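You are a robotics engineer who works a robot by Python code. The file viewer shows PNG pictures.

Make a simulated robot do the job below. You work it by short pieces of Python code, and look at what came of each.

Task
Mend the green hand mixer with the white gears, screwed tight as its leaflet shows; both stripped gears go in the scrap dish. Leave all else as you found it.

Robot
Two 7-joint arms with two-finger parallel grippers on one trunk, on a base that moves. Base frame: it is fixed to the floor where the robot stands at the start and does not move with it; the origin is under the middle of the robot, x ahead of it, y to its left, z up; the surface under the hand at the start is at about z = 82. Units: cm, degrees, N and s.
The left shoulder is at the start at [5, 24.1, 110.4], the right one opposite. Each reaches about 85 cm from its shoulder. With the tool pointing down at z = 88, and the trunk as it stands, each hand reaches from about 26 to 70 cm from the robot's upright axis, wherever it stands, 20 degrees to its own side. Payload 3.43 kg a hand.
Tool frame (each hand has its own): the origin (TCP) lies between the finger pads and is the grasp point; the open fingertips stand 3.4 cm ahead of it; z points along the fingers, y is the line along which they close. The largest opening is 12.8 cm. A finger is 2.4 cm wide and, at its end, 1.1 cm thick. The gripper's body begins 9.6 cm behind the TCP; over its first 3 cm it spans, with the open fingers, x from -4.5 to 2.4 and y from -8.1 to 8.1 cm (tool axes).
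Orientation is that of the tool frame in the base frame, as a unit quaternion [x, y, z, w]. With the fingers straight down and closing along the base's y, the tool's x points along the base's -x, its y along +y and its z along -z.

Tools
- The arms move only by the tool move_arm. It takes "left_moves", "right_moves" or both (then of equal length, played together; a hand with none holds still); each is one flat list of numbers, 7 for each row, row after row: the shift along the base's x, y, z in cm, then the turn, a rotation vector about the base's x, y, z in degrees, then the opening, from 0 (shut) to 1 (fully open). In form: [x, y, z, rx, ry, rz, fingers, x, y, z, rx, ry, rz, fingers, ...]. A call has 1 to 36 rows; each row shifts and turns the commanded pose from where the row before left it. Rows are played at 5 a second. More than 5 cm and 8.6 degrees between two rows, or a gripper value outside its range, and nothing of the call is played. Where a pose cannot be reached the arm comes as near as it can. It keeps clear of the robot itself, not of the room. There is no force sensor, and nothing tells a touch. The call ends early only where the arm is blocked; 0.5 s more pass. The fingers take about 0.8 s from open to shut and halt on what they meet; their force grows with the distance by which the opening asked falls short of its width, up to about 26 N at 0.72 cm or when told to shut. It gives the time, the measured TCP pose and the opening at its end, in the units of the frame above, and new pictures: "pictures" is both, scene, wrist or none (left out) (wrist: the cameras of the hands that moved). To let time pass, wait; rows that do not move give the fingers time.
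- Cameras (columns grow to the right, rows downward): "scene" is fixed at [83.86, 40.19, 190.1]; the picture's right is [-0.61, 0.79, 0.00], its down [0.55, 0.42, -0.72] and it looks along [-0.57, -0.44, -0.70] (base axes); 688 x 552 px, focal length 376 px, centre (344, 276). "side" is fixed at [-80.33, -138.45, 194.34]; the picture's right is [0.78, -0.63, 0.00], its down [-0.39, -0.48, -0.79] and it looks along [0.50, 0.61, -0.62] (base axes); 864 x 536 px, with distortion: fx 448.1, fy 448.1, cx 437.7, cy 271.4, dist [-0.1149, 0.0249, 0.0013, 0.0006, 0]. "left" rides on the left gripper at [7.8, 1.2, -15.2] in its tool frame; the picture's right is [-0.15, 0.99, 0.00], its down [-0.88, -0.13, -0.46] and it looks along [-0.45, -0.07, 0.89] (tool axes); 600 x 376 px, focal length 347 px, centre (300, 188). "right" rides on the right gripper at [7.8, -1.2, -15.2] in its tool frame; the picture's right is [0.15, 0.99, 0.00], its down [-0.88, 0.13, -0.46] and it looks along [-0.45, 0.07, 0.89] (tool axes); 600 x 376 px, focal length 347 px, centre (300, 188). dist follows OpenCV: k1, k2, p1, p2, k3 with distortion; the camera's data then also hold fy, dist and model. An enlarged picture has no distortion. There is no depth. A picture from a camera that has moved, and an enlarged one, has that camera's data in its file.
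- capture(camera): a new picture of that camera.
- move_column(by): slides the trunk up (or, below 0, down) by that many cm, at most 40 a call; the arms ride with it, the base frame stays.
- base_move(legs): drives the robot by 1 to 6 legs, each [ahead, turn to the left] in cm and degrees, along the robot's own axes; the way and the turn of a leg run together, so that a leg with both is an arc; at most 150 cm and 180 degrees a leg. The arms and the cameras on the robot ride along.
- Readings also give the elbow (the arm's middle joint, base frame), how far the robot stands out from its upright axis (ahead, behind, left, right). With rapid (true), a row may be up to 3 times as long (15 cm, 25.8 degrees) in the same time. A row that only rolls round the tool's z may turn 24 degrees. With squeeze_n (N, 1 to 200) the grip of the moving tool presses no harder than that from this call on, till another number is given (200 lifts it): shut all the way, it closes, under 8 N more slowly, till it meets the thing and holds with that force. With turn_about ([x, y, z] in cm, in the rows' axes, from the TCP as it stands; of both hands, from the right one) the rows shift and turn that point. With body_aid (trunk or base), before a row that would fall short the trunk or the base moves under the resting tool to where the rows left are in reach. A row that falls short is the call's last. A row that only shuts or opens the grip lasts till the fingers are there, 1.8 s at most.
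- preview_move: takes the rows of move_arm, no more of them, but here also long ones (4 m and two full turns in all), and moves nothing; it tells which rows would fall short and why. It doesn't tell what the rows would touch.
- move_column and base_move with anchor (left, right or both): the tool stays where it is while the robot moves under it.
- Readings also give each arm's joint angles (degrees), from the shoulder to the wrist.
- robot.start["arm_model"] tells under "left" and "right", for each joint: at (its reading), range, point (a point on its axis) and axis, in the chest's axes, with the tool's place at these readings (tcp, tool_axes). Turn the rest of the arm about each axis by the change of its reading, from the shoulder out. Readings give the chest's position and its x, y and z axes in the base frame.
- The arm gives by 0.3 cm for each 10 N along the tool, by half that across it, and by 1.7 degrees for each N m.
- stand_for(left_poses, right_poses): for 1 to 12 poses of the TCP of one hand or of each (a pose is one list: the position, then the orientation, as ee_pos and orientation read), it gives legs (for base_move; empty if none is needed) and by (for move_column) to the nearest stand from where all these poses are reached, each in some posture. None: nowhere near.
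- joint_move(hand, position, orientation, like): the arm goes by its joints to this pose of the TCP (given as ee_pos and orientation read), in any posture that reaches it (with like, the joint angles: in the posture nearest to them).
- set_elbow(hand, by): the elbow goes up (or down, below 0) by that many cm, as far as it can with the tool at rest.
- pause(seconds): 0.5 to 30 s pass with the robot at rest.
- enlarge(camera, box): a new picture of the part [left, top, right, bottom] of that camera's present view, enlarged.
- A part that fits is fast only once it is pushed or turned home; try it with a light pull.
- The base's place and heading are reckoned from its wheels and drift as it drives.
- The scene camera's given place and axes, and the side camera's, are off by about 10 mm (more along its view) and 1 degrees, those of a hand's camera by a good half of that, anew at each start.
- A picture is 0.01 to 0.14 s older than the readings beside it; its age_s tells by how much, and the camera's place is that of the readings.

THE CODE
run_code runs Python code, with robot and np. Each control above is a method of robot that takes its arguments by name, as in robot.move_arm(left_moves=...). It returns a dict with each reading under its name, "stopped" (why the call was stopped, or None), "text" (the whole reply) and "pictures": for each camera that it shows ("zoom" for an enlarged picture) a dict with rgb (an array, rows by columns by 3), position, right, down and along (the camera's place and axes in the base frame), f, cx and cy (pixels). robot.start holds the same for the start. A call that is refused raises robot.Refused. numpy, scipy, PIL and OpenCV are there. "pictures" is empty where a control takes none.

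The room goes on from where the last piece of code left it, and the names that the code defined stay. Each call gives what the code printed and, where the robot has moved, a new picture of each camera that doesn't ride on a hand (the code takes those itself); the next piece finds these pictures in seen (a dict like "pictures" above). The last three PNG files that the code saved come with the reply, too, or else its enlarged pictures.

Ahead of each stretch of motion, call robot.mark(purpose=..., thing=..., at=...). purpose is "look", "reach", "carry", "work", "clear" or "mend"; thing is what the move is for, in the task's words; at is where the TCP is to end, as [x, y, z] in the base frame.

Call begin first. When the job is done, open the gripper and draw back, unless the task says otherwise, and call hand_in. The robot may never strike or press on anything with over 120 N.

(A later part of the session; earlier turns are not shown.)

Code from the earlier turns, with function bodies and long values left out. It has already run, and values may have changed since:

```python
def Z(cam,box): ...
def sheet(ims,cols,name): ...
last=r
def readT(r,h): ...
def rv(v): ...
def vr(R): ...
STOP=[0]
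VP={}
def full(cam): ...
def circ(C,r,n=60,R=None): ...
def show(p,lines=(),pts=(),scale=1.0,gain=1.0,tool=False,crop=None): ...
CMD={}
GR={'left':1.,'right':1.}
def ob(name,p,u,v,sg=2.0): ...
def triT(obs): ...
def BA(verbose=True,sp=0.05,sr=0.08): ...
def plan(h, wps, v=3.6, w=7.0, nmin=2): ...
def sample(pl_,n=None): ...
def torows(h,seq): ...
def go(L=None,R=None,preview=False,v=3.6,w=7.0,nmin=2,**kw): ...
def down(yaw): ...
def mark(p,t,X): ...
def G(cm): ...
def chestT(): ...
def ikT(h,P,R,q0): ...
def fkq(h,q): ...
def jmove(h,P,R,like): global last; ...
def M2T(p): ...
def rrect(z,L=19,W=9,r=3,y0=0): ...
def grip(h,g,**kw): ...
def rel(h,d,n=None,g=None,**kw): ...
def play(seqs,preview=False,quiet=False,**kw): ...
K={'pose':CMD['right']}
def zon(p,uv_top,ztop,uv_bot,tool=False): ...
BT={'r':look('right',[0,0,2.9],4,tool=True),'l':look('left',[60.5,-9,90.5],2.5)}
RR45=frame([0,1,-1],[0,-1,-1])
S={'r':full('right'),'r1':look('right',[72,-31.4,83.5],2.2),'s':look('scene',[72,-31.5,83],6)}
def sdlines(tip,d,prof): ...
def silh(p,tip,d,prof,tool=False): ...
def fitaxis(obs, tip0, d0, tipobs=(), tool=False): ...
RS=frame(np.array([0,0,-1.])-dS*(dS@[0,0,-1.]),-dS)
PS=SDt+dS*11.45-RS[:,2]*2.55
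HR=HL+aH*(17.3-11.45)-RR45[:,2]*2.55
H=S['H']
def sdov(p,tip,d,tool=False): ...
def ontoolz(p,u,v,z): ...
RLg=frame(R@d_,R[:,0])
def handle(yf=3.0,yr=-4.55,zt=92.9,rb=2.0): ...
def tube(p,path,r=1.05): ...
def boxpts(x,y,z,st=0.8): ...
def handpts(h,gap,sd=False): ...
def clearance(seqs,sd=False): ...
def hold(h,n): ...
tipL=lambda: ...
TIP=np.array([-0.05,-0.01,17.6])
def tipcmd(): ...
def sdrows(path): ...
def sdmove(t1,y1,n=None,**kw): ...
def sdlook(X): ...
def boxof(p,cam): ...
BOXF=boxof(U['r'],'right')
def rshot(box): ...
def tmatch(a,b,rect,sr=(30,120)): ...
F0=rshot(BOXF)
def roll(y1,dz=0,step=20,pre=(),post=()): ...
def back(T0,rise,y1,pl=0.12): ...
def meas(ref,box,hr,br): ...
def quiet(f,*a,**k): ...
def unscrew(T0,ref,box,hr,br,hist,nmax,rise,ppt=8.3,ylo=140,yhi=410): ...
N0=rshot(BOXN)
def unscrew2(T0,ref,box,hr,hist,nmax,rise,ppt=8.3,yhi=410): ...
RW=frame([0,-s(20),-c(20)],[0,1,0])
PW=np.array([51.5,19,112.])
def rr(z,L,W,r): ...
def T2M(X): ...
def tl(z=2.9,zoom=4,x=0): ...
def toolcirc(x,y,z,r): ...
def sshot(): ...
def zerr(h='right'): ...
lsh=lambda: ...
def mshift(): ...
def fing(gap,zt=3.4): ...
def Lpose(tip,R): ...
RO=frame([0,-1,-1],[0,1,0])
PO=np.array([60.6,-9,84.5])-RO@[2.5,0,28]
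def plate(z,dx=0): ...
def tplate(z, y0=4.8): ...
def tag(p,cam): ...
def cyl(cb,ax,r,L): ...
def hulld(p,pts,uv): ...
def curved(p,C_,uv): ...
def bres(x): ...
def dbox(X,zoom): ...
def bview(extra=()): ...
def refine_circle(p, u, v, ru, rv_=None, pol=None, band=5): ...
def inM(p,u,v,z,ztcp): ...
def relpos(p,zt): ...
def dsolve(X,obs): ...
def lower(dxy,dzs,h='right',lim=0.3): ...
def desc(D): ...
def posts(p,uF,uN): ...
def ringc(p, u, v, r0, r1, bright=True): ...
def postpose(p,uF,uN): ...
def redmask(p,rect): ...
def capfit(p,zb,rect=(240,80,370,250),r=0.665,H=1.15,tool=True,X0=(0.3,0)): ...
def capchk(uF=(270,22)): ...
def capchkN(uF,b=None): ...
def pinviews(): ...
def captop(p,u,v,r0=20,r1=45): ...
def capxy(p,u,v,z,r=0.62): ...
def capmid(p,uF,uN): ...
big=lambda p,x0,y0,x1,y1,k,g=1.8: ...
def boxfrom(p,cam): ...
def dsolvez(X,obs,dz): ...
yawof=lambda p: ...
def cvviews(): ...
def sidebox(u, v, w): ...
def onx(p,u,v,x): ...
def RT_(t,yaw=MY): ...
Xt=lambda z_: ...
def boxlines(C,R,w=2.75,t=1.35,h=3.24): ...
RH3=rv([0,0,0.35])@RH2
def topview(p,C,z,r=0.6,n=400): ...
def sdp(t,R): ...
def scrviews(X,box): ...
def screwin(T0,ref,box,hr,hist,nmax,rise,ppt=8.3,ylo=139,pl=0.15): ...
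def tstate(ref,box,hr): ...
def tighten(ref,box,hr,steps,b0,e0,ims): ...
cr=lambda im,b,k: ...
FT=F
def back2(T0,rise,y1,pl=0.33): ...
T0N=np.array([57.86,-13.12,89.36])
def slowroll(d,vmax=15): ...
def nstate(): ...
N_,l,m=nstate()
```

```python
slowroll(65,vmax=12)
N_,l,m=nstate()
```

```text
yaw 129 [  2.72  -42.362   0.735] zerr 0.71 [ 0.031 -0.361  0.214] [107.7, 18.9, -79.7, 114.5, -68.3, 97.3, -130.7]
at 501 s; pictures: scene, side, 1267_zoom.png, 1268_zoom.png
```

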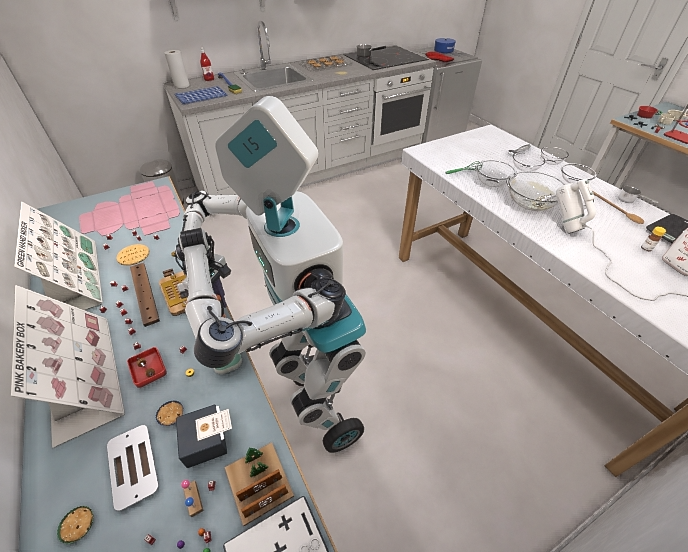

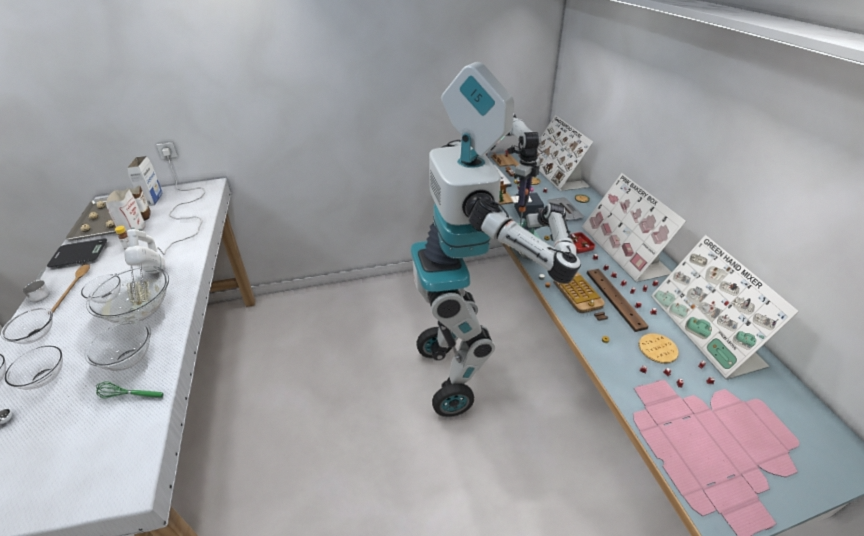

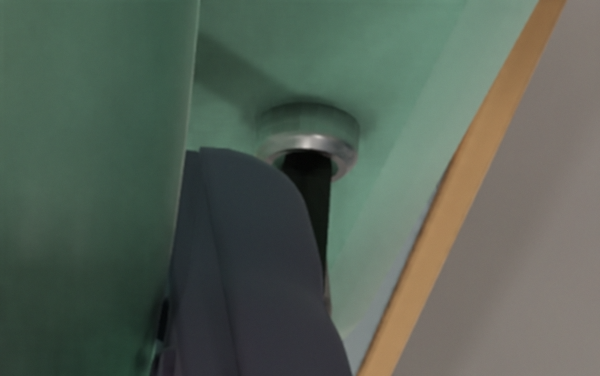

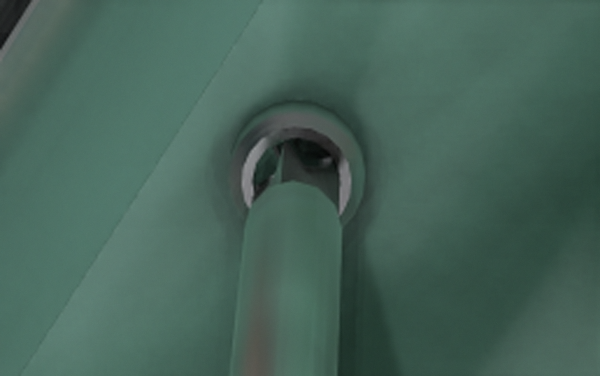

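```python
NT=N_
F_=rshot(BOXF)
def rgbof(p): return p['rgb'] if isinstance(p,dict) else p
names=[n for n in ['N0','F0','FT','NT','F_'] if n in globals()]
print(names)
sheet([rgbof(globals()[n]) for n in ['N0','NT']+[x for x in ['F0','FT'] if x in globals()]+['F_']],2,'a.png')
for nm in ['H','S','K','BT']:
    d=globals()[nm]; print(nm,{k:(type(v).__name__) for k,v in d.items()})
print('H pose',H['pose']); print('S pose',S['pose'])
print('HR',HR,'\nRR45',RR45,'\nRLg',RLg,'\nPS',PS,'\nRS',RS,'\nRH3',RH3)
print(CMD, GR)
```

```text
['N0', 'F0', 'FT', 'NT', 'F_']
Traceback (most recent call last):
  File "code212", line 6, in <module>
    sheet([rgbof(globals()[n]) for n in ['N0','NT']+[x for x in ['F0','FT'] if x in globals()]+['F_']],2,'a.png')
    ~~~~~^^^^^^^^^^^^^^^^^^^^^^^^^^^^^^^^^^^^^^^^^^^^^^^^^^^^^^^^^^^^^^^^^^^^^^^^^^^^^^^^^^^^^^^^^^^^^^^^^^^^^^^^
  File "code9", line 13, in sheet
    w=max(i.width for i in ims);h=max(i.height for i in ims);rows=(len(ims)+cols-1)//cols
  File "code9", line 13, in <genexpr>
    w=max(i.width for i in ims);h=max(i.height for i in ims);rows=(len(ims)+cols-1)//cols
          ^^^^^^^
AttributeError: 'numpy.ndarray' object has no attribute 'width'
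at 501 s; pictures: 1270_zoom.png
```

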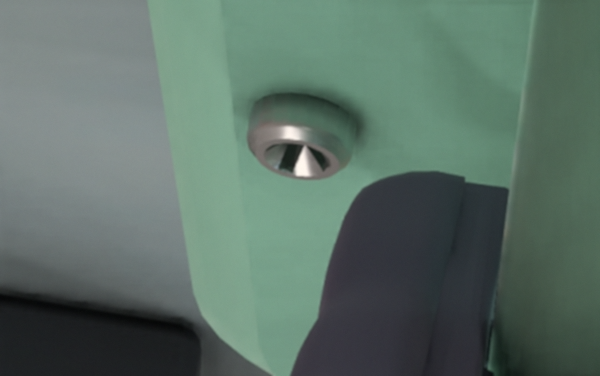

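```python
from PIL import Image
I=lambda p: Image.fromarray(np.ascontiguousarray(p['rgb']))
sheet([I(N0),I(NT),I(F0),I(F_)],2,'a.png')
print('far now vs FT',tmatch(FT,F_,(245,90,365,150),(15,30)))
for nm in ['H','S','K','BT']:
    d=globals()[nm]; print(nm,{k:(type(v).__name__) for k,v in d.items()})
print('H pose',H['pose']); print('S pose',S['pose'])
print('HR',HR,'\nRR45',RR45,'\nRLg',RLg,'\nPS',PS,'\nRS',RS,'\nRH3',RH3)
print(CMD, GR)
print(last['right_joint angles'],last['left_joint angles'])
```

```text
far now vs FT [-1.554  2.354  0.871]
H {'r': 'dict', 'l': 'dict', 's': 'dict', 'side': 'dict', 'l1': 'dict', 'r1': 'dict', 'side2': 'dict', 'l2': 'dict', 'l3': 'dict', 'l4': 'dict', 'l5': 'dict', 'l6': 'dict', 'pose': 'tuple'}
S {'r': 'dict', 'r1': 'dict', 's': 'dict', 'h': 'dict', 'g': 'dict', 'n': 'dict', 'pose': 'tuple', 'g0': 'dict', 'H': 'dict'}
K {'pose': 'tuple', 'r0': 'dict', 'l0': 'dict', 's0': 'dict', 'r1': 'dict', 'l1': 'dict', 's1': 'dict', 'r2': 'dict', 's2': 'dict', 'park': 'tuple', 'rp0': 'dict', 'rp1': 'dict'}
BT {'r': 'dict', 'l': 'dict', 'pose': 'tuple', 'r0': 'dict', 'l0': 'dict', 'l1': 'dict', 'l2': 'dict', 'r2': 'dict', 'park': 'tuple', 'rp0': 'dict', 'lstem': 'dict', 'rp1': 'dict'}
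H pose ((array([ 60.693, -10.006, 111.005]), array([[-0.   , -1.   ,  0.005],
       [-0.701, -0.004, -0.713],
       [ 0.713, -0.004, -0.701]])), (array([ 60.5  , -15.94 , 108.667]), array([[-0.   , -1.   ,  0.   ],
       [-0.707,  0.   ,  0.707],
       [-0.707, -0.   , -0.707]])))
S pose (array([ 72.183, -31.728,  85.758]), array([[-0.998,  0.006,  0.064],
       [ 0.006,  1.   , -0.   ],
       [-0.064,  0.   , -0.998]]))
HR [ 60.5   -15.94  108.667] 
RR45 [[ 0.    -1.     0.   ]
 [-0.707  0.     0.707]
 [-0.707 -0.    -0.707]] 
RLg [[-0.    -1.     0.005]
 [-0.701 -0.004 -0.713]
 [ 0.713 -0.004 -0.701]] 
PS [ 72.183 -31.728  85.758] 
RS [[-0.998  0.006  0.064]
 [ 0.006  1.    -0.   ]
 [-0.064  0.    -0.998]] 
RH3 [[-0.033 -0.999  0.033]
 [-0.706  0.047  0.706]
 [-0.707  0.    -0.707]]
{'left': (array([ 57.836, -13.075, 106.146]), array([[-0.629,  0.777,  0.   ],
       [ 0.777,  0.629,  0.   ],
       [ 0.   ,  0.   , -1.   ]])), 'right': (array([ 60.41, -18.64,  94.47]), array([[-0.033, -0.999,  0.033],
       [-0.706,  0.047,  0.706],
       [-0.707,  0.   , -0.707]]))} {'left': 0, 'right': 0}
[67.3, 52.8, -76.1, 130.1, 89.2, -51.7, -17.7] [107.7, 18.9, -79.7, 114.5, -68.3, 97.3, -130.7]
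at 501 s; pictures: a.png
```

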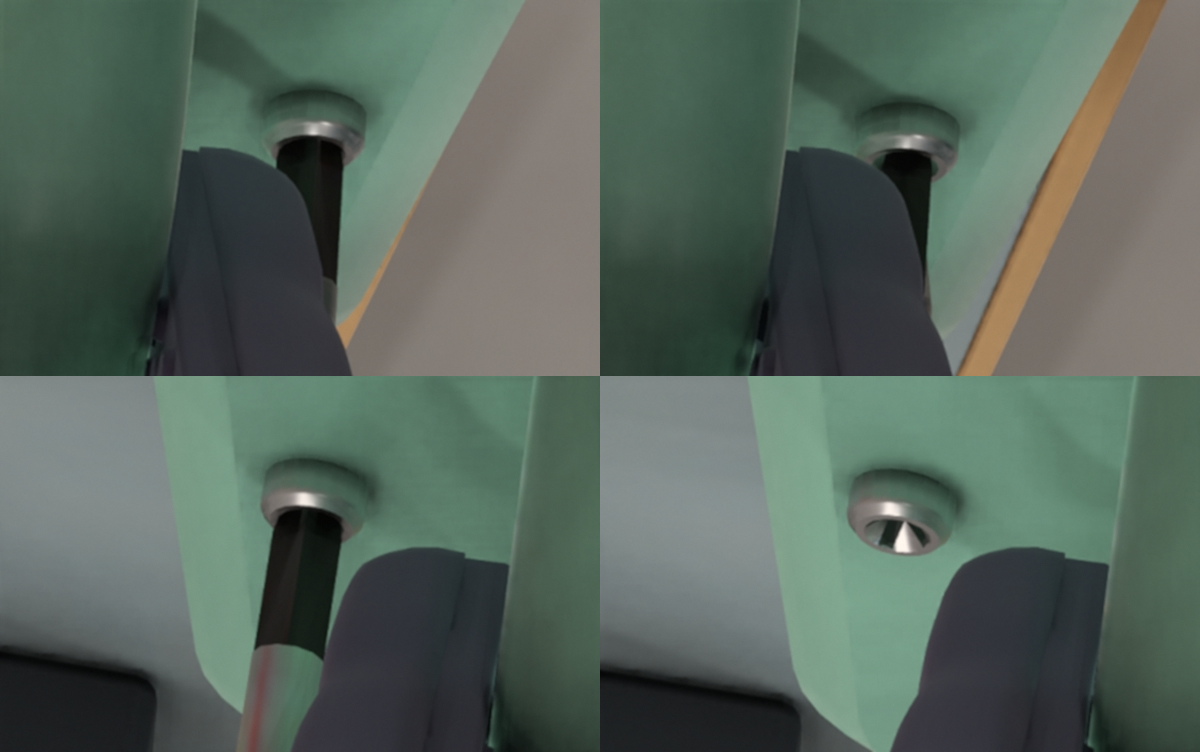

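```python
ks=['r','l','s','side','l1','r1','l3','l6']
ims=[I(H[k]).resize((600,376)) for k in ks]
sheet(ims,2,'a.png')
ims=[I(S[k]).resize((600,376)) for k in ['r','r1','s','h','g','n','g0','H']]
sheet(ims,2,'b.png')
for k in ks: p=H[k]; print('H',k,p['cam'],p['stop'],VP.get((p['cam'],p['stop']),[None])[0],np.round(boxfrom(p,p['cam']),1))
for k in ['r','r1','s','h','g','n','g0','H']: p=S[k]; print('S',k,p['cam'],p['stop'],VP.get((p['cam'],p['stop']),[None])[0],np.round(boxfrom(p,p['cam']),1))
```

```text
Traceback (most recent call last):
  File "code215", line 4, in <module>
    ims=[I(S[k]).resize((600,376)) for k in ['r','r1','s','h','g','n','g0','H']]
         ~^^^^^^
  File "code214", line 2, in <lambda>
    I=lambda p: Image.fromarray(np.ascontiguousarray(p['rgb']))
                                                     ~^^^^^^^
KeyError: 'rgb'
at 501 s; pictures: a.png
```

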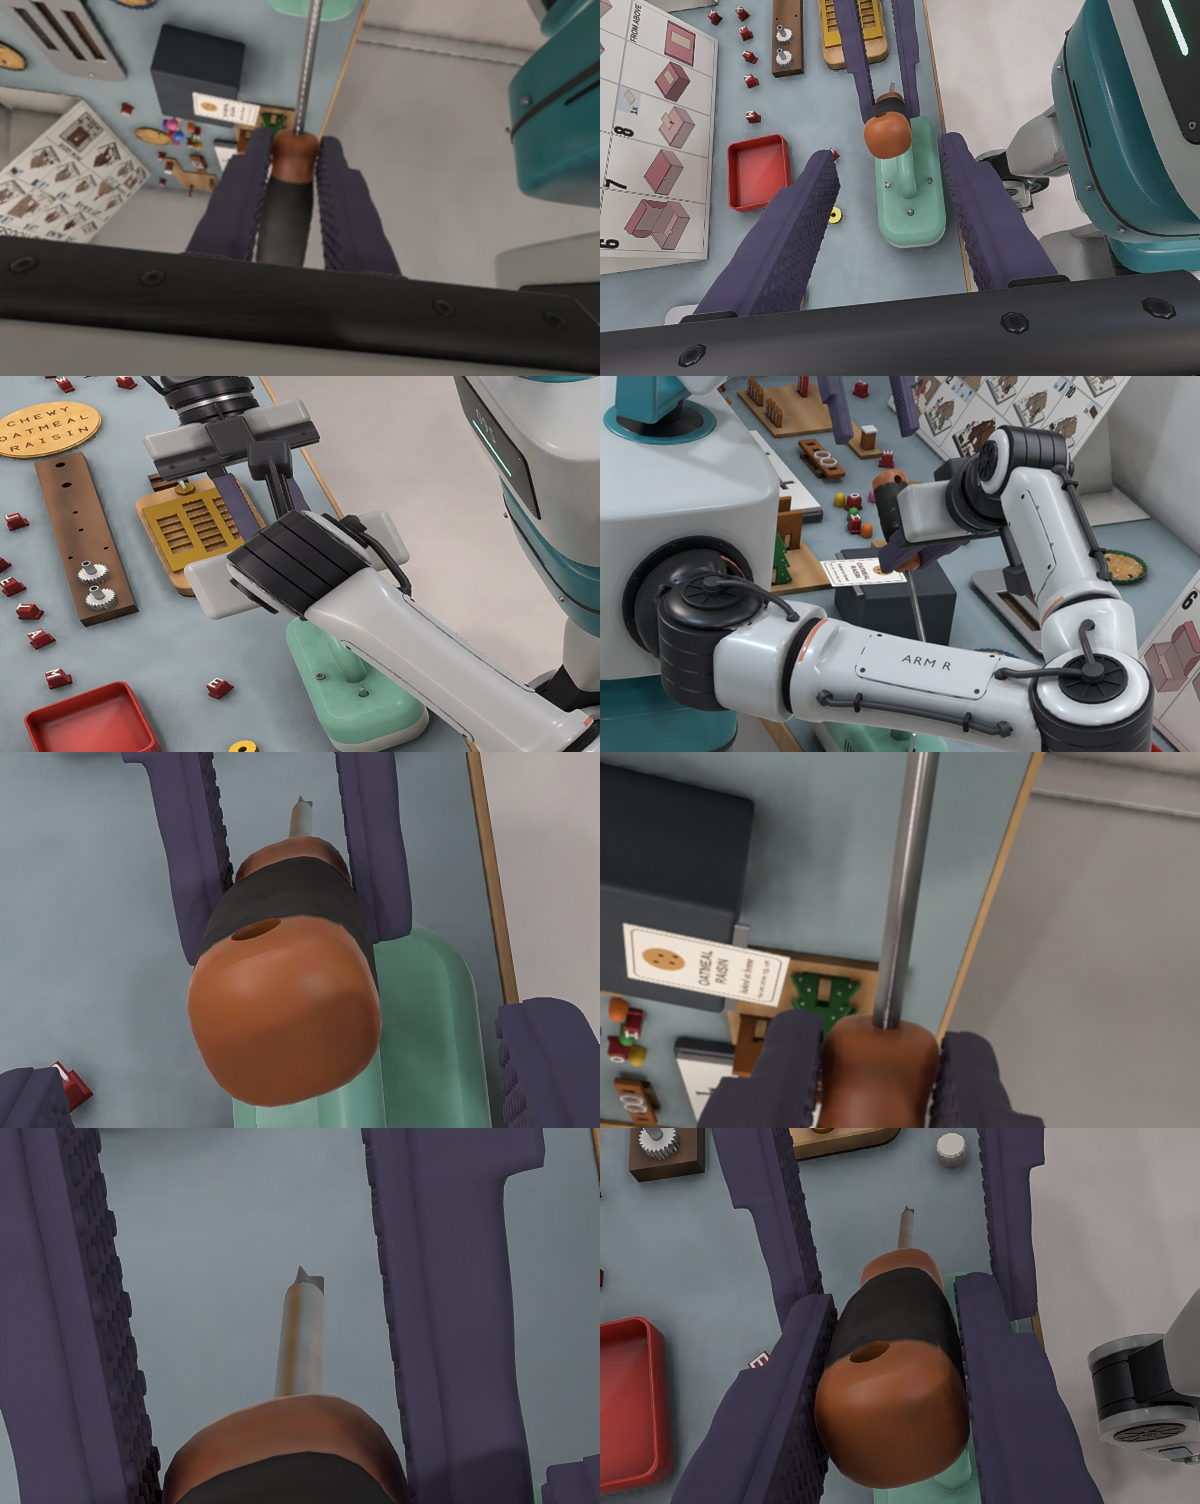

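```python
sk=[k for k in S if isinstance(S[k],dict) and 'rgb' in S[k]]
print(sk, S['H'].keys() if isinstance(S['H'],dict) else None)
ims=[I(S[k]).resize((600,376)) for k in sk]
sheet(ims,2,'b.png')
for k in ks: p=H[k]; print('H',k,p['cam'],p['stop'],VP.get((p['cam'],p['stop']),[None])[0],np.round(boxfrom(p,p['cam']),1))
for k in sk: p=S[k]; print('S',k,p['cam'],p['stop'],VP.get((p['cam'],p['stop']),[None])[0],np.round(boxfrom(p,p['cam']),1))
```

```text
['r', 'r1', 's', 'h', 'g', 'n', 'g0'] dict_keys(['r', 'l', 's', 'side', 'l1', 'r1', 'side2', 'l2', 'l3', 'l4', 'l5', 'l6', 'pose'])
H r right 19 [ 60.543 -15.954 108.773] [  0.2   0.1 599.8 375.9]
H l left 19 [ 60.397  -3.023 118.214] [  0.2   0.1 599.8 375.9]
H s scene 19 None [120.4 234.9 292.3 372.8]
H side side 19 None [451.2 147.  599.6 239.1]
H l1 left 19 [ 60.397  -3.023 118.214] [216.8  70.8 366.8 164.7]
H r1 right 19 [ 60.543 -15.954 108.773] [183.7  24.1 423.6 174.4]
H l3 left 20 [ 60.773 -10.003 111.083] [242.9  78.9 342.9 141.6]
H l6 left 22 [ 60.806 -10.002 111.04 ] [139.3  63.5 439.1 251.4]
S r right 16 [ 72.08  -31.485  94.963] [  0.2   0.1 599.8 375.9]
S r1 right 16 [ 72.08  -31.485  94.963] [160.7  28.2 433.2 199. ]
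S s scene 16 None [121.3 282.  235.9 373.9]
S h right 16 [ 72.08  -31.485  94.963] [188.9 109.9 388.8 235.2]
S g right 16 [ 72.08  -31.485  94.963] [ 17.7 136.9 167.7 230.9]
S n right 16 [ 72.08  -31.485  94.963] [475.6 124.3 575.6 187. ]
S g0 right 18 [ 72.348 -31.705  85.733] [144.9  63.4 444.7 251.3]
at 501 s; pictures: b.png
```

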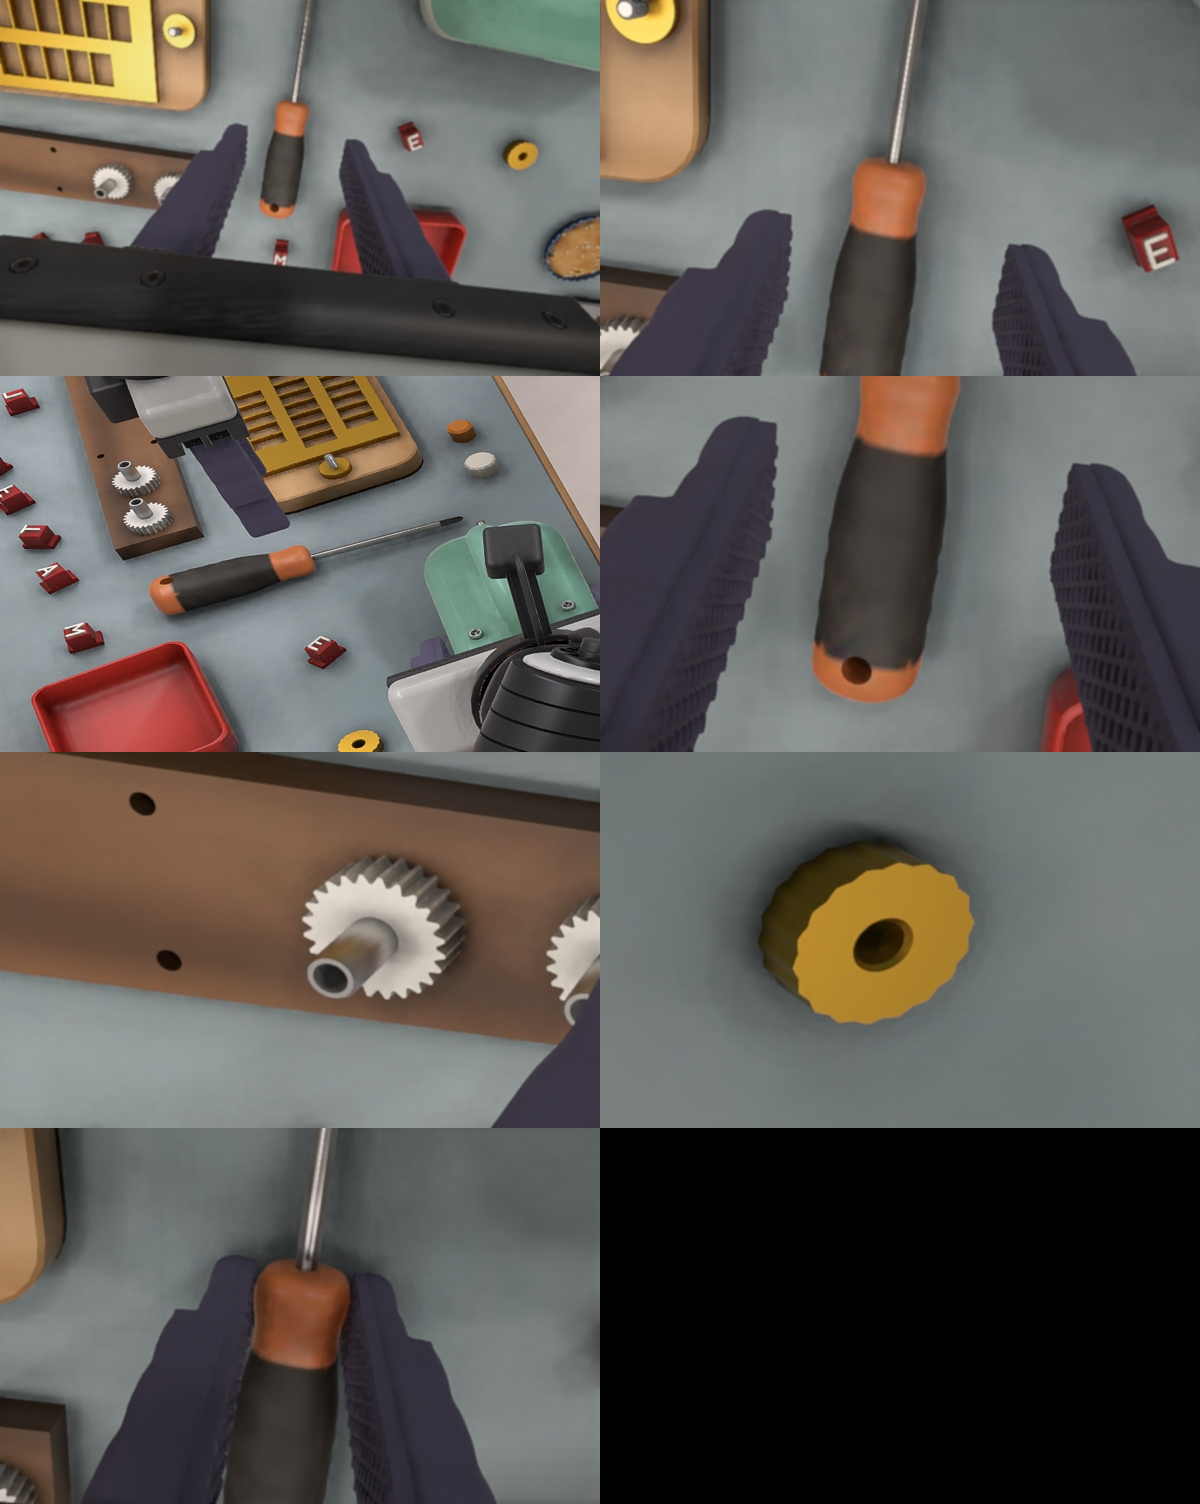

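```python
PLh=H['pose'][0][0]; zr=RR45[:,2]
def tilt(th,yaw): return rv([-th,0,0])@down(yaw)
print(vr(tilt(45.5,270)@RLg.T))
Pl0,Rl0=CMD['left']; Pr0,Rr0=CMD['right']
Lw=[(Pl0+[0,0,2.6],Rl0,0,1.3),(Pl0+[-0.3,1.5,7.5],down(160),0),([58.5,-9.0,116.0],down(215),0),([59.9,-9.0,115.0],tilt(22,255),0),(PLh,RLg,0)]
Ls=sample(plan('left',Lw))
Rw=[(Pr0,Rr0,G(4.4)),(Pr0-4.5*Rr0[:,2],Rr0,G(4.6),1.6),([60.4,-24.0,106.0],RR45,G(5.0)),(HR-5.5*zr+[0.1,0,0],RR45,G(5.2))]
Rs=sample(plan('right',Rw),n=len(Ls)-9)
Rs=hold('right',3)+Rs
seq={'left':Ls,'right':Rs}
print(len(Ls),len(Rs),clearance(seq,True))
print(np.array([P+R@TIP for P,R,g in Ls]).round(1))
print(np.array([np.r_[P,g*12.8] for P,R,g in Rs]).round(1))
play(seq,preview=True)
```

```text
[-0.033  0.218 -0.219]
29 23 [ 2.   2.   2.   2.5  2.5  3.2  4.2  5.   5.7  6.6  7.5  8.3  9.   9.8 10.6 11.2 11.2 10.2  8.9  7.4  6.   5.1  4.8  4.5  4.   3.7  3.6  3.6  3.6]
[[ 57.9 -13.1  88.9]
 [ 57.9 -13.1  89.8]
 [ 57.9 -13.1  90.9]
 [ 57.8 -13.   92.1]
 [ 57.8 -12.8  93.3]
 [ 57.7 -12.4  94.4]
 [ 57.6 -12.   95.4]
 [ 57.6 -11.6  96. ]
 [ 57.6 -11.3  96.5]
 [ 57.7 -10.9  96.9]
 [ 57.8 -10.5  97.3]
 [ 57.9 -10.1  97.6]
 [ 58.   -9.7  97.9]
 [ 58.2  -9.4  98.1]
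 [ 58.3  -9.1  98.3]
 [ 58.5  -9.   98.4]
 [ 58.5  -9.4  98.4]
 [ 58.4 -10.3  98.4]
 [ 58.4 -11.2  98.4]
 [ 58.6 -12.2  98.5]
 [ 58.8 -13.2  98.5]
 [ 59.2 -14.1  98.5]
 [ 59.6 -15.   98.6]
 [ 59.9 -16.1  98.8]
 [ 60.  -17.7  98.9]
 [ 60.2 -19.3  98.8]
 [ 60.4 -21.   98.7]
 [ 60.7 -22.1  98.6]
 [ 60.8 -22.5  98.6]]
[[ 60.4 -18.6  94.5   0. ]
 [ 60.4 -18.6  94.5   0. ]
 [ 60.4 -18.6  94.5   0. ]
 [ 60.4 -18.6  94.5   0.5]
 [ 60.4 -18.6  94.5   2. ]
 [ 60.4 -18.6  94.5   4. ]
 [ 60.4 -18.7  94.5   4.4]
 [ 60.4 -19.1  94.8   4.5]
 [ 60.3 -19.7  95.3   4.5]
 [ 60.3 -20.4  95.9   4.5]
 [ 60.3 -21.1  96.7   4.6]
 [ 60.3 -21.7  97.5   4.6]
 [ 60.3 -22.2  98.5   4.7]
 [ 60.3 -22.8  99.9   4.7]
 [ 60.3 -23.3 101.7   4.8]
 [ 60.4 -23.7 103.6   4.9]
 [ 60.4 -24.  105.4   5. ]
 [ 60.4 -23.9 106.9   5. ]
 [ 60.5 -23.4 108.4   5.1]
 [ 60.5 -22.5 109.8   5.1]
 [ 60.6 -21.3 111.2   5.2]
 [ 60.6 -20.2 112.2   5.2]
 [ 60.6 -19.8 112.6   5.2]]
29 rows: every row is in reach
at 501 s; pictures: scene, side
```

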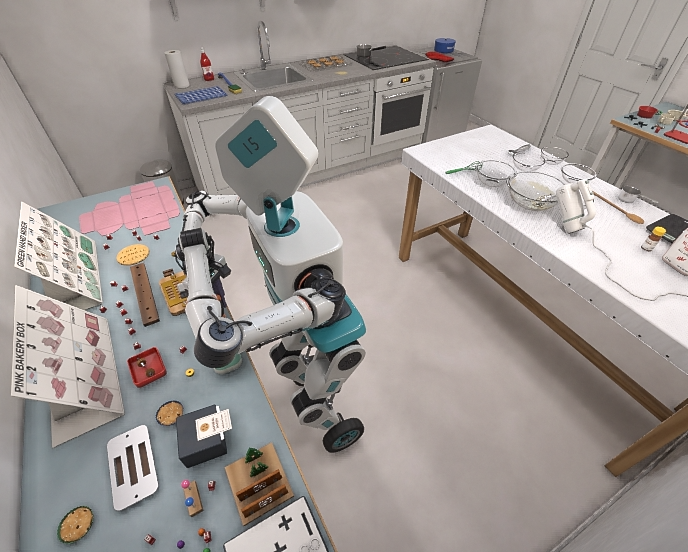

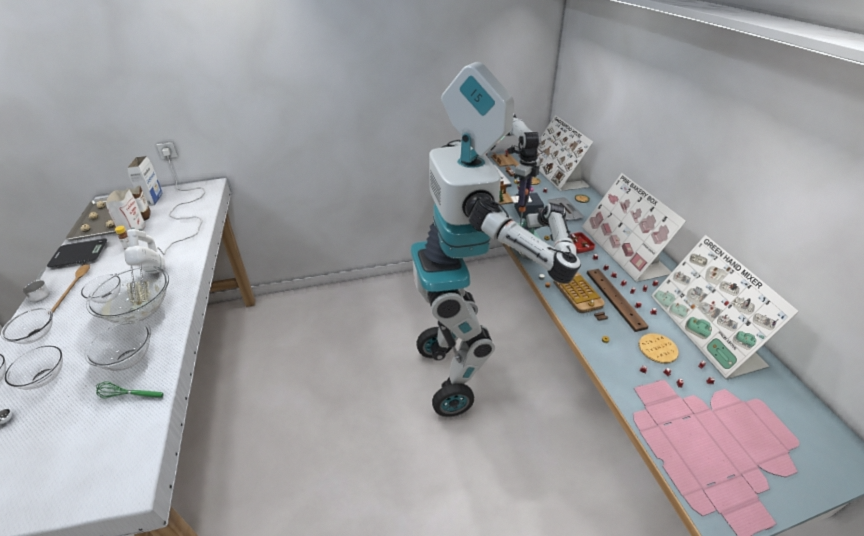

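```python
Rs2=[(P,R,(0 if i==0 else max(g,G(4.4)))) for i,(P,R,g) in enumerate(Rs)]
mark('carry','screwdriver',PLh)
r=play({'left':Ls,'right':Rs2})
a=full('right'); b=full('left'); c_=tag(Z('left',boxfrom(H['l6'],'left')),'left'); d_=tag(Z('right',boxfrom(S['g0'],'right')),'right')
sheet([I(a),I(b),I(d_),I(c_)],2,'a.png')
```

```text
left n 29 t 506.9 pos [ 60.661 -10.221 111.41 ] err [-0.032 -0.215  0.405] [ 0.185 -0.415 -0.091] gap 3.23 q [116, 59, -94, 128, -52, 54, -24]
right n 29 t 506.9 pos [ 60.632 -19.535 112.7  ] err [0.032 0.294 0.144] [0.06  0.096 0.005] gap 5.18 q [90, 50, -63, 123, 117, -69, -15]
at 507 s; pictures: scene, side, a.png
```

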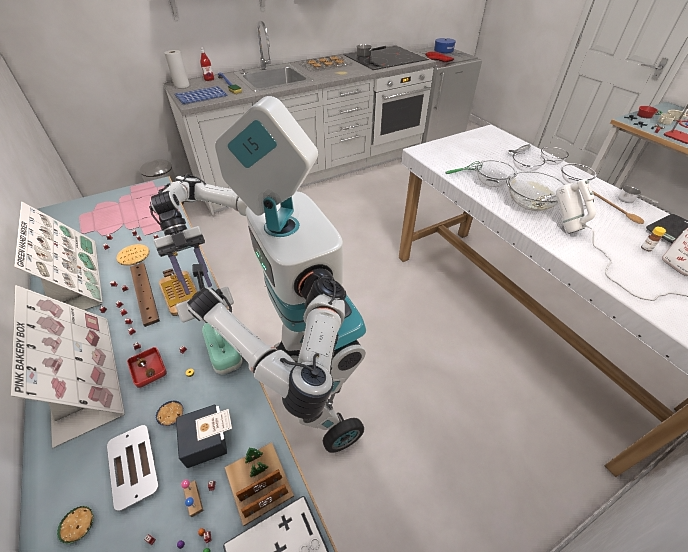

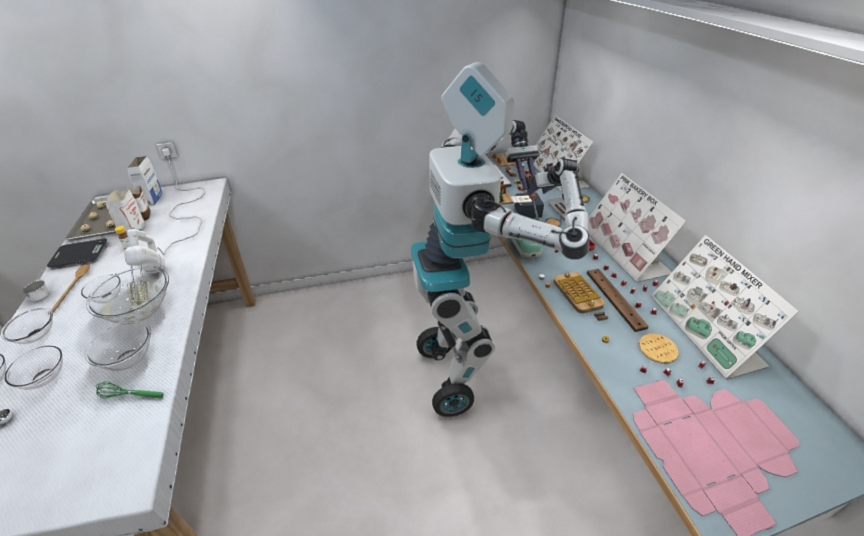

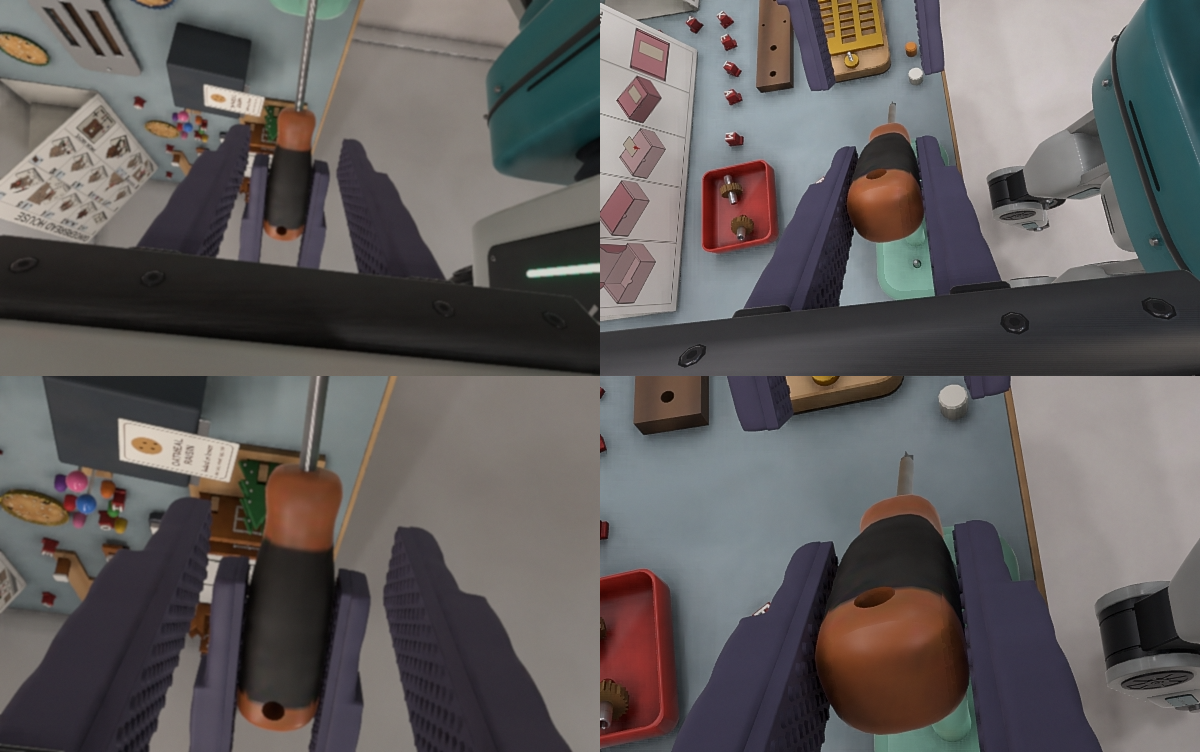

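```python
print([ (k,v[0]) for k,v in VP.items() if k[1] in (19,20,21,22,23)])
Pl22,Rl22=VP[('left',22)]; Pr22,Rr22=VP.get(('right',22),VP[('right',19)])
Pl,Rl=VP[('left',STOP[0])]
Rrel=Rl22.T@Rr22; prel=Rl22.T@(Pr22-Pl22)
Pw=Pl+Rl@prel; Rw_=Rl@Rrel
print(Pw,Pw-HR,vr(Rw_@RR45.T))
# check by the camera: the collar's front centre in the right tool frame
for nm,p in (('now',d_),('g0',S['g0'])):
    pass
Pr,Rr=VP[('right',STOP[0])]
ax=[Pl+Rl@[-0.05,0,t] for t in (-4,0,4,5.85,7.5,10,17.6)]
show(d_,lines=[ax],pts=ax).save('a.png')
print([ (Rr.T@(x-Pr)).round(2) for x in ax])
```

```text
[(('right', 19), array([ 60.543, -15.954, 108.773])), (('left', 19), array([ 60.397,  -3.023, 118.214])), (('left', 20), array([ 60.773, -10.003, 111.083])), (('left', 21), array([ 60.757, -10.014, 111.063])), (('left', 22), array([ 60.806, -10.002, 111.04 ])), (('right', 23), array([ 60.592, -18.671,  94.916])), (('left', 23), array([ 63.111, -13.246, 108.368]))]
[ 60.398 -16.128 109.097] [-0.102 -0.188  0.431] [ 0.113 -0.34  -0.016]
[array([-9.79,  0.07,  7.57]), array([-5.79,  0.04,  7.55]), array([-1.79,  0.  ,  7.52]), array([ 0.06, -0.01,  7.51]), array([ 1.71, -0.02,  7.5 ]), array([ 4.21, -0.04,  7.49]), array([11.81, -0.11,  7.44])]
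at 507 s; pictures: a.png
```

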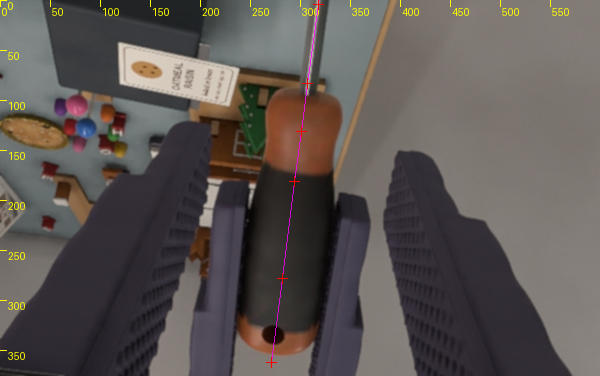

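```python
P0,R0=CMD['right']; PG=P0+4.98*R0[:,2]+0.05*R0[:,0]
mark('reach','screwdriver',PG)
rows=sample(plan('right',[(PG,R0,G(4.2),1.3)]))
play({'right':rows+[(PG,R0,G(4.2)),(PG,R0,0)]})
d_=tag(Z('right',boxfrom(S['g0'],'right')),'right'); c_=tag(Z('left',boxfrom(H['l6'],'left')),'left')
sheet([I(S['g0']),I(d_),I(H['l6']),I(c_)],2,'a.png')
print(last['left_finger_gap'],last['right_finger_gap'],readT(last,'left')[0]-Pl)
```

```text
right n 6 t 509.1 pos [ 60.67  -16.144 109.1  ] err [0.07  0.199 0.101] [0.029 0.242 0.066] gap 2.64 q [87, 45, -67, 125, 109, -64, -11]
3.23 2.64 [ 0.011 -0.046  0.054]
at 509 s; pictures: scene, side, a.png
```

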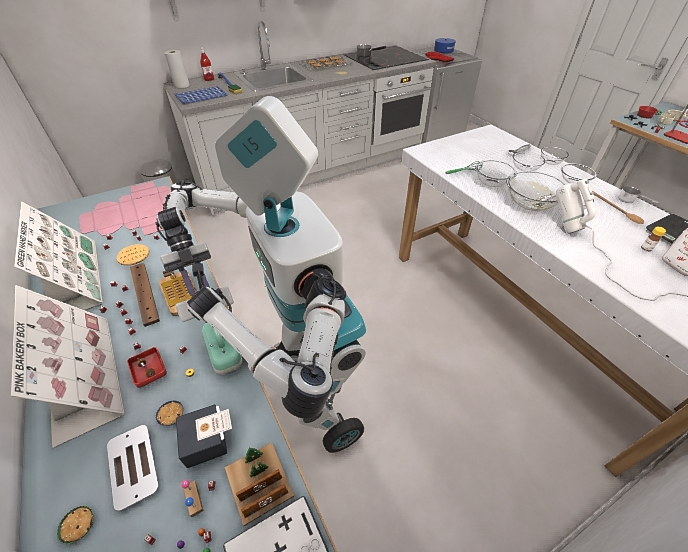

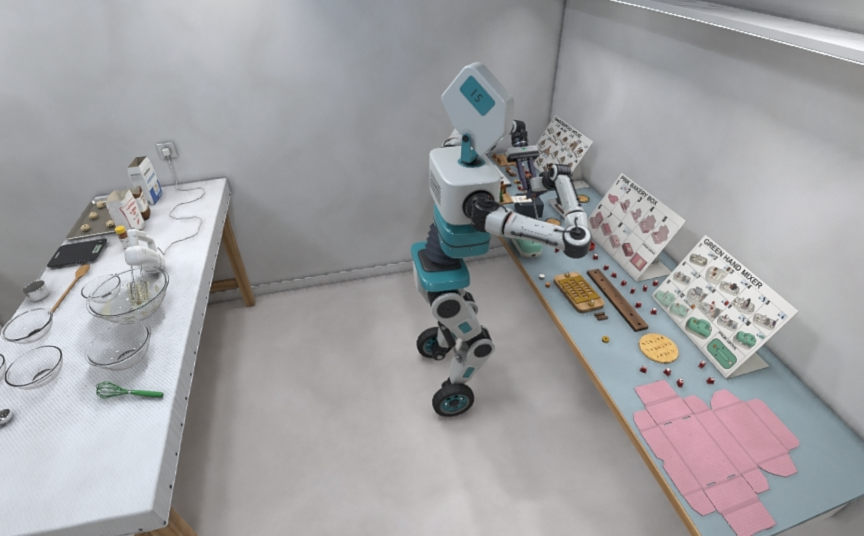

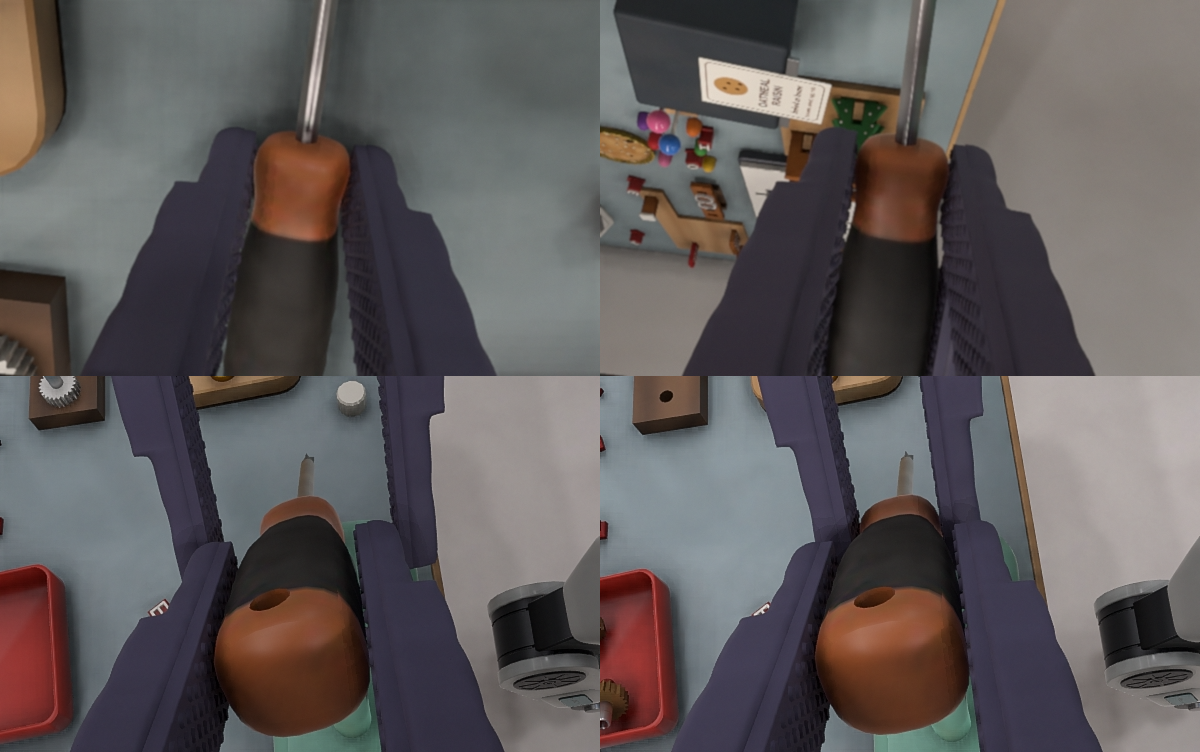

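```python
print('PO',PO,'\nRO',RO,'\nPW',PW,'\nRW',RW)
def info(D,nm):
    for k,p in D.items():
        if isinstance(p,dict) and 'rgb' in p: print(nm,k,p['cam'],p['stop'],VP.get((p['cam'],p['stop']),[None])[0],np.round(boxfrom(p,p['cam']),1))
        else: print(nm,k,p)
info(K,'K'); info(BT,'BT')
sheet([I(K[k]).resize((600,376)) for k in ['r0','l0','r1','l1','r2','s2','rp0','rp1']],2,'a.png')
sheet([I(BT[k]).resize((600,376)) for k in ['r','l','r0','l0','r2','l2','rp0','rp1']],2,'b.png')
```

```text
PO [ 60.6     9.031 106.067] 
RO [[ 0.     1.     0.   ]
 [ 0.707  0.    -0.707]
 [-0.707  0.    -0.707]] 
PW [ 51.5  19.  112. ] 
RW [[ 0.     1.     0.   ]
 [ 0.94   0.    -0.342]
 [-0.342  0.    -0.94 ]]
K pose (array([ 60.25, -22.2 ,  92.75]), array([[ 0., -1.,  0.],
       [-1., -0.,  0.],
       [ 0.,  0., -1.]]))
K r0 right 5 [ 60.276 -22.087  92.796] [220.4 108.6 370.4 202.6]
K l0 left 5 [60.564 -7.476 85.852] [163.7   0.1 363.6 125.4]
K s0 scene 5 None [161.6 290.  276.2 381.9]
K r1 right 6 [ 60.241 -22.189  93.298] [219.5 110.7 369.5 204.7]
K l1 left 6 [60.559 -7.479 85.853] [163.6   0.1 363.5 125.4]
K s1 scene 6 None [161.6 290.  276.2 381.9]
K r2 right 7 [ 60.285 -22.254  95.25 ] [220.4 100.3 370.4 194.3]
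K s2 scene 7 None [161.6 290.  276.2 381.9]
K park (array([ 58.2, -37. ,  85.7]), array([[ 0., -1.,  0.],
       [-1., -0.,  0.],
       [ 0.,  0., -1.]]))
K rp0 right 8 [ 58.076 -37.072  85.822] [219.9 107.6 369.9 201.6]
K rp1 right 9 [ 58.077 -37.073  85.811] [219.9 107.6 369.9 201.6]
BT r right 10 [60.643 -8.986 92.825] [219.9 107.6 369.9 201.6]
BT l left 10 [60.547 -7.616 85.827] [146.1  22.2 386.  172.5]
BT pose (array([60.51, -8.86, 92.9 ]), array([[ 0., -1.,  0.],
       [-1., -0.,  0.],
       [ 0.,  0., -1.]]))
BT r0 right 11 [60.628 -8.981 92.865] [219.9 107.6 369.9 201.6]
BT l0 left 11 [60.548 -7.614 85.826] [143.3  12.4 383.2 162.7]
BT l1 left 12 [60.56  -7.619 85.824] [143.7  12.3 383.6 162.6]
BT l2 left 13 [60.572 -7.615 85.821] [143.9  12.1 383.8 162.4]
BT r2 right 13 [60.494 -8.812 95.424] [219.9 107.6 369.9 201.6]
BT park (array([ 58.2 , -42.  ,  85.57]), array([[ 0., -1.,  0.],
       [-1., -0.,  0.],
       [ 0.,  0., -1.]]))
BT rp0 right 14 [ 58.103 -42.158  85.599] [219.9 107.6 369.9 201.6]
BT lstem left 14 [60.593 -7.553 85.844] [149.5   2.8 389.4 153.1]
BT rp1 right 15 [ 58.098 -42.149  85.599] [219.9 107.6 369.9 201.6]
at 509 s; pictures: a.png, b.png
```

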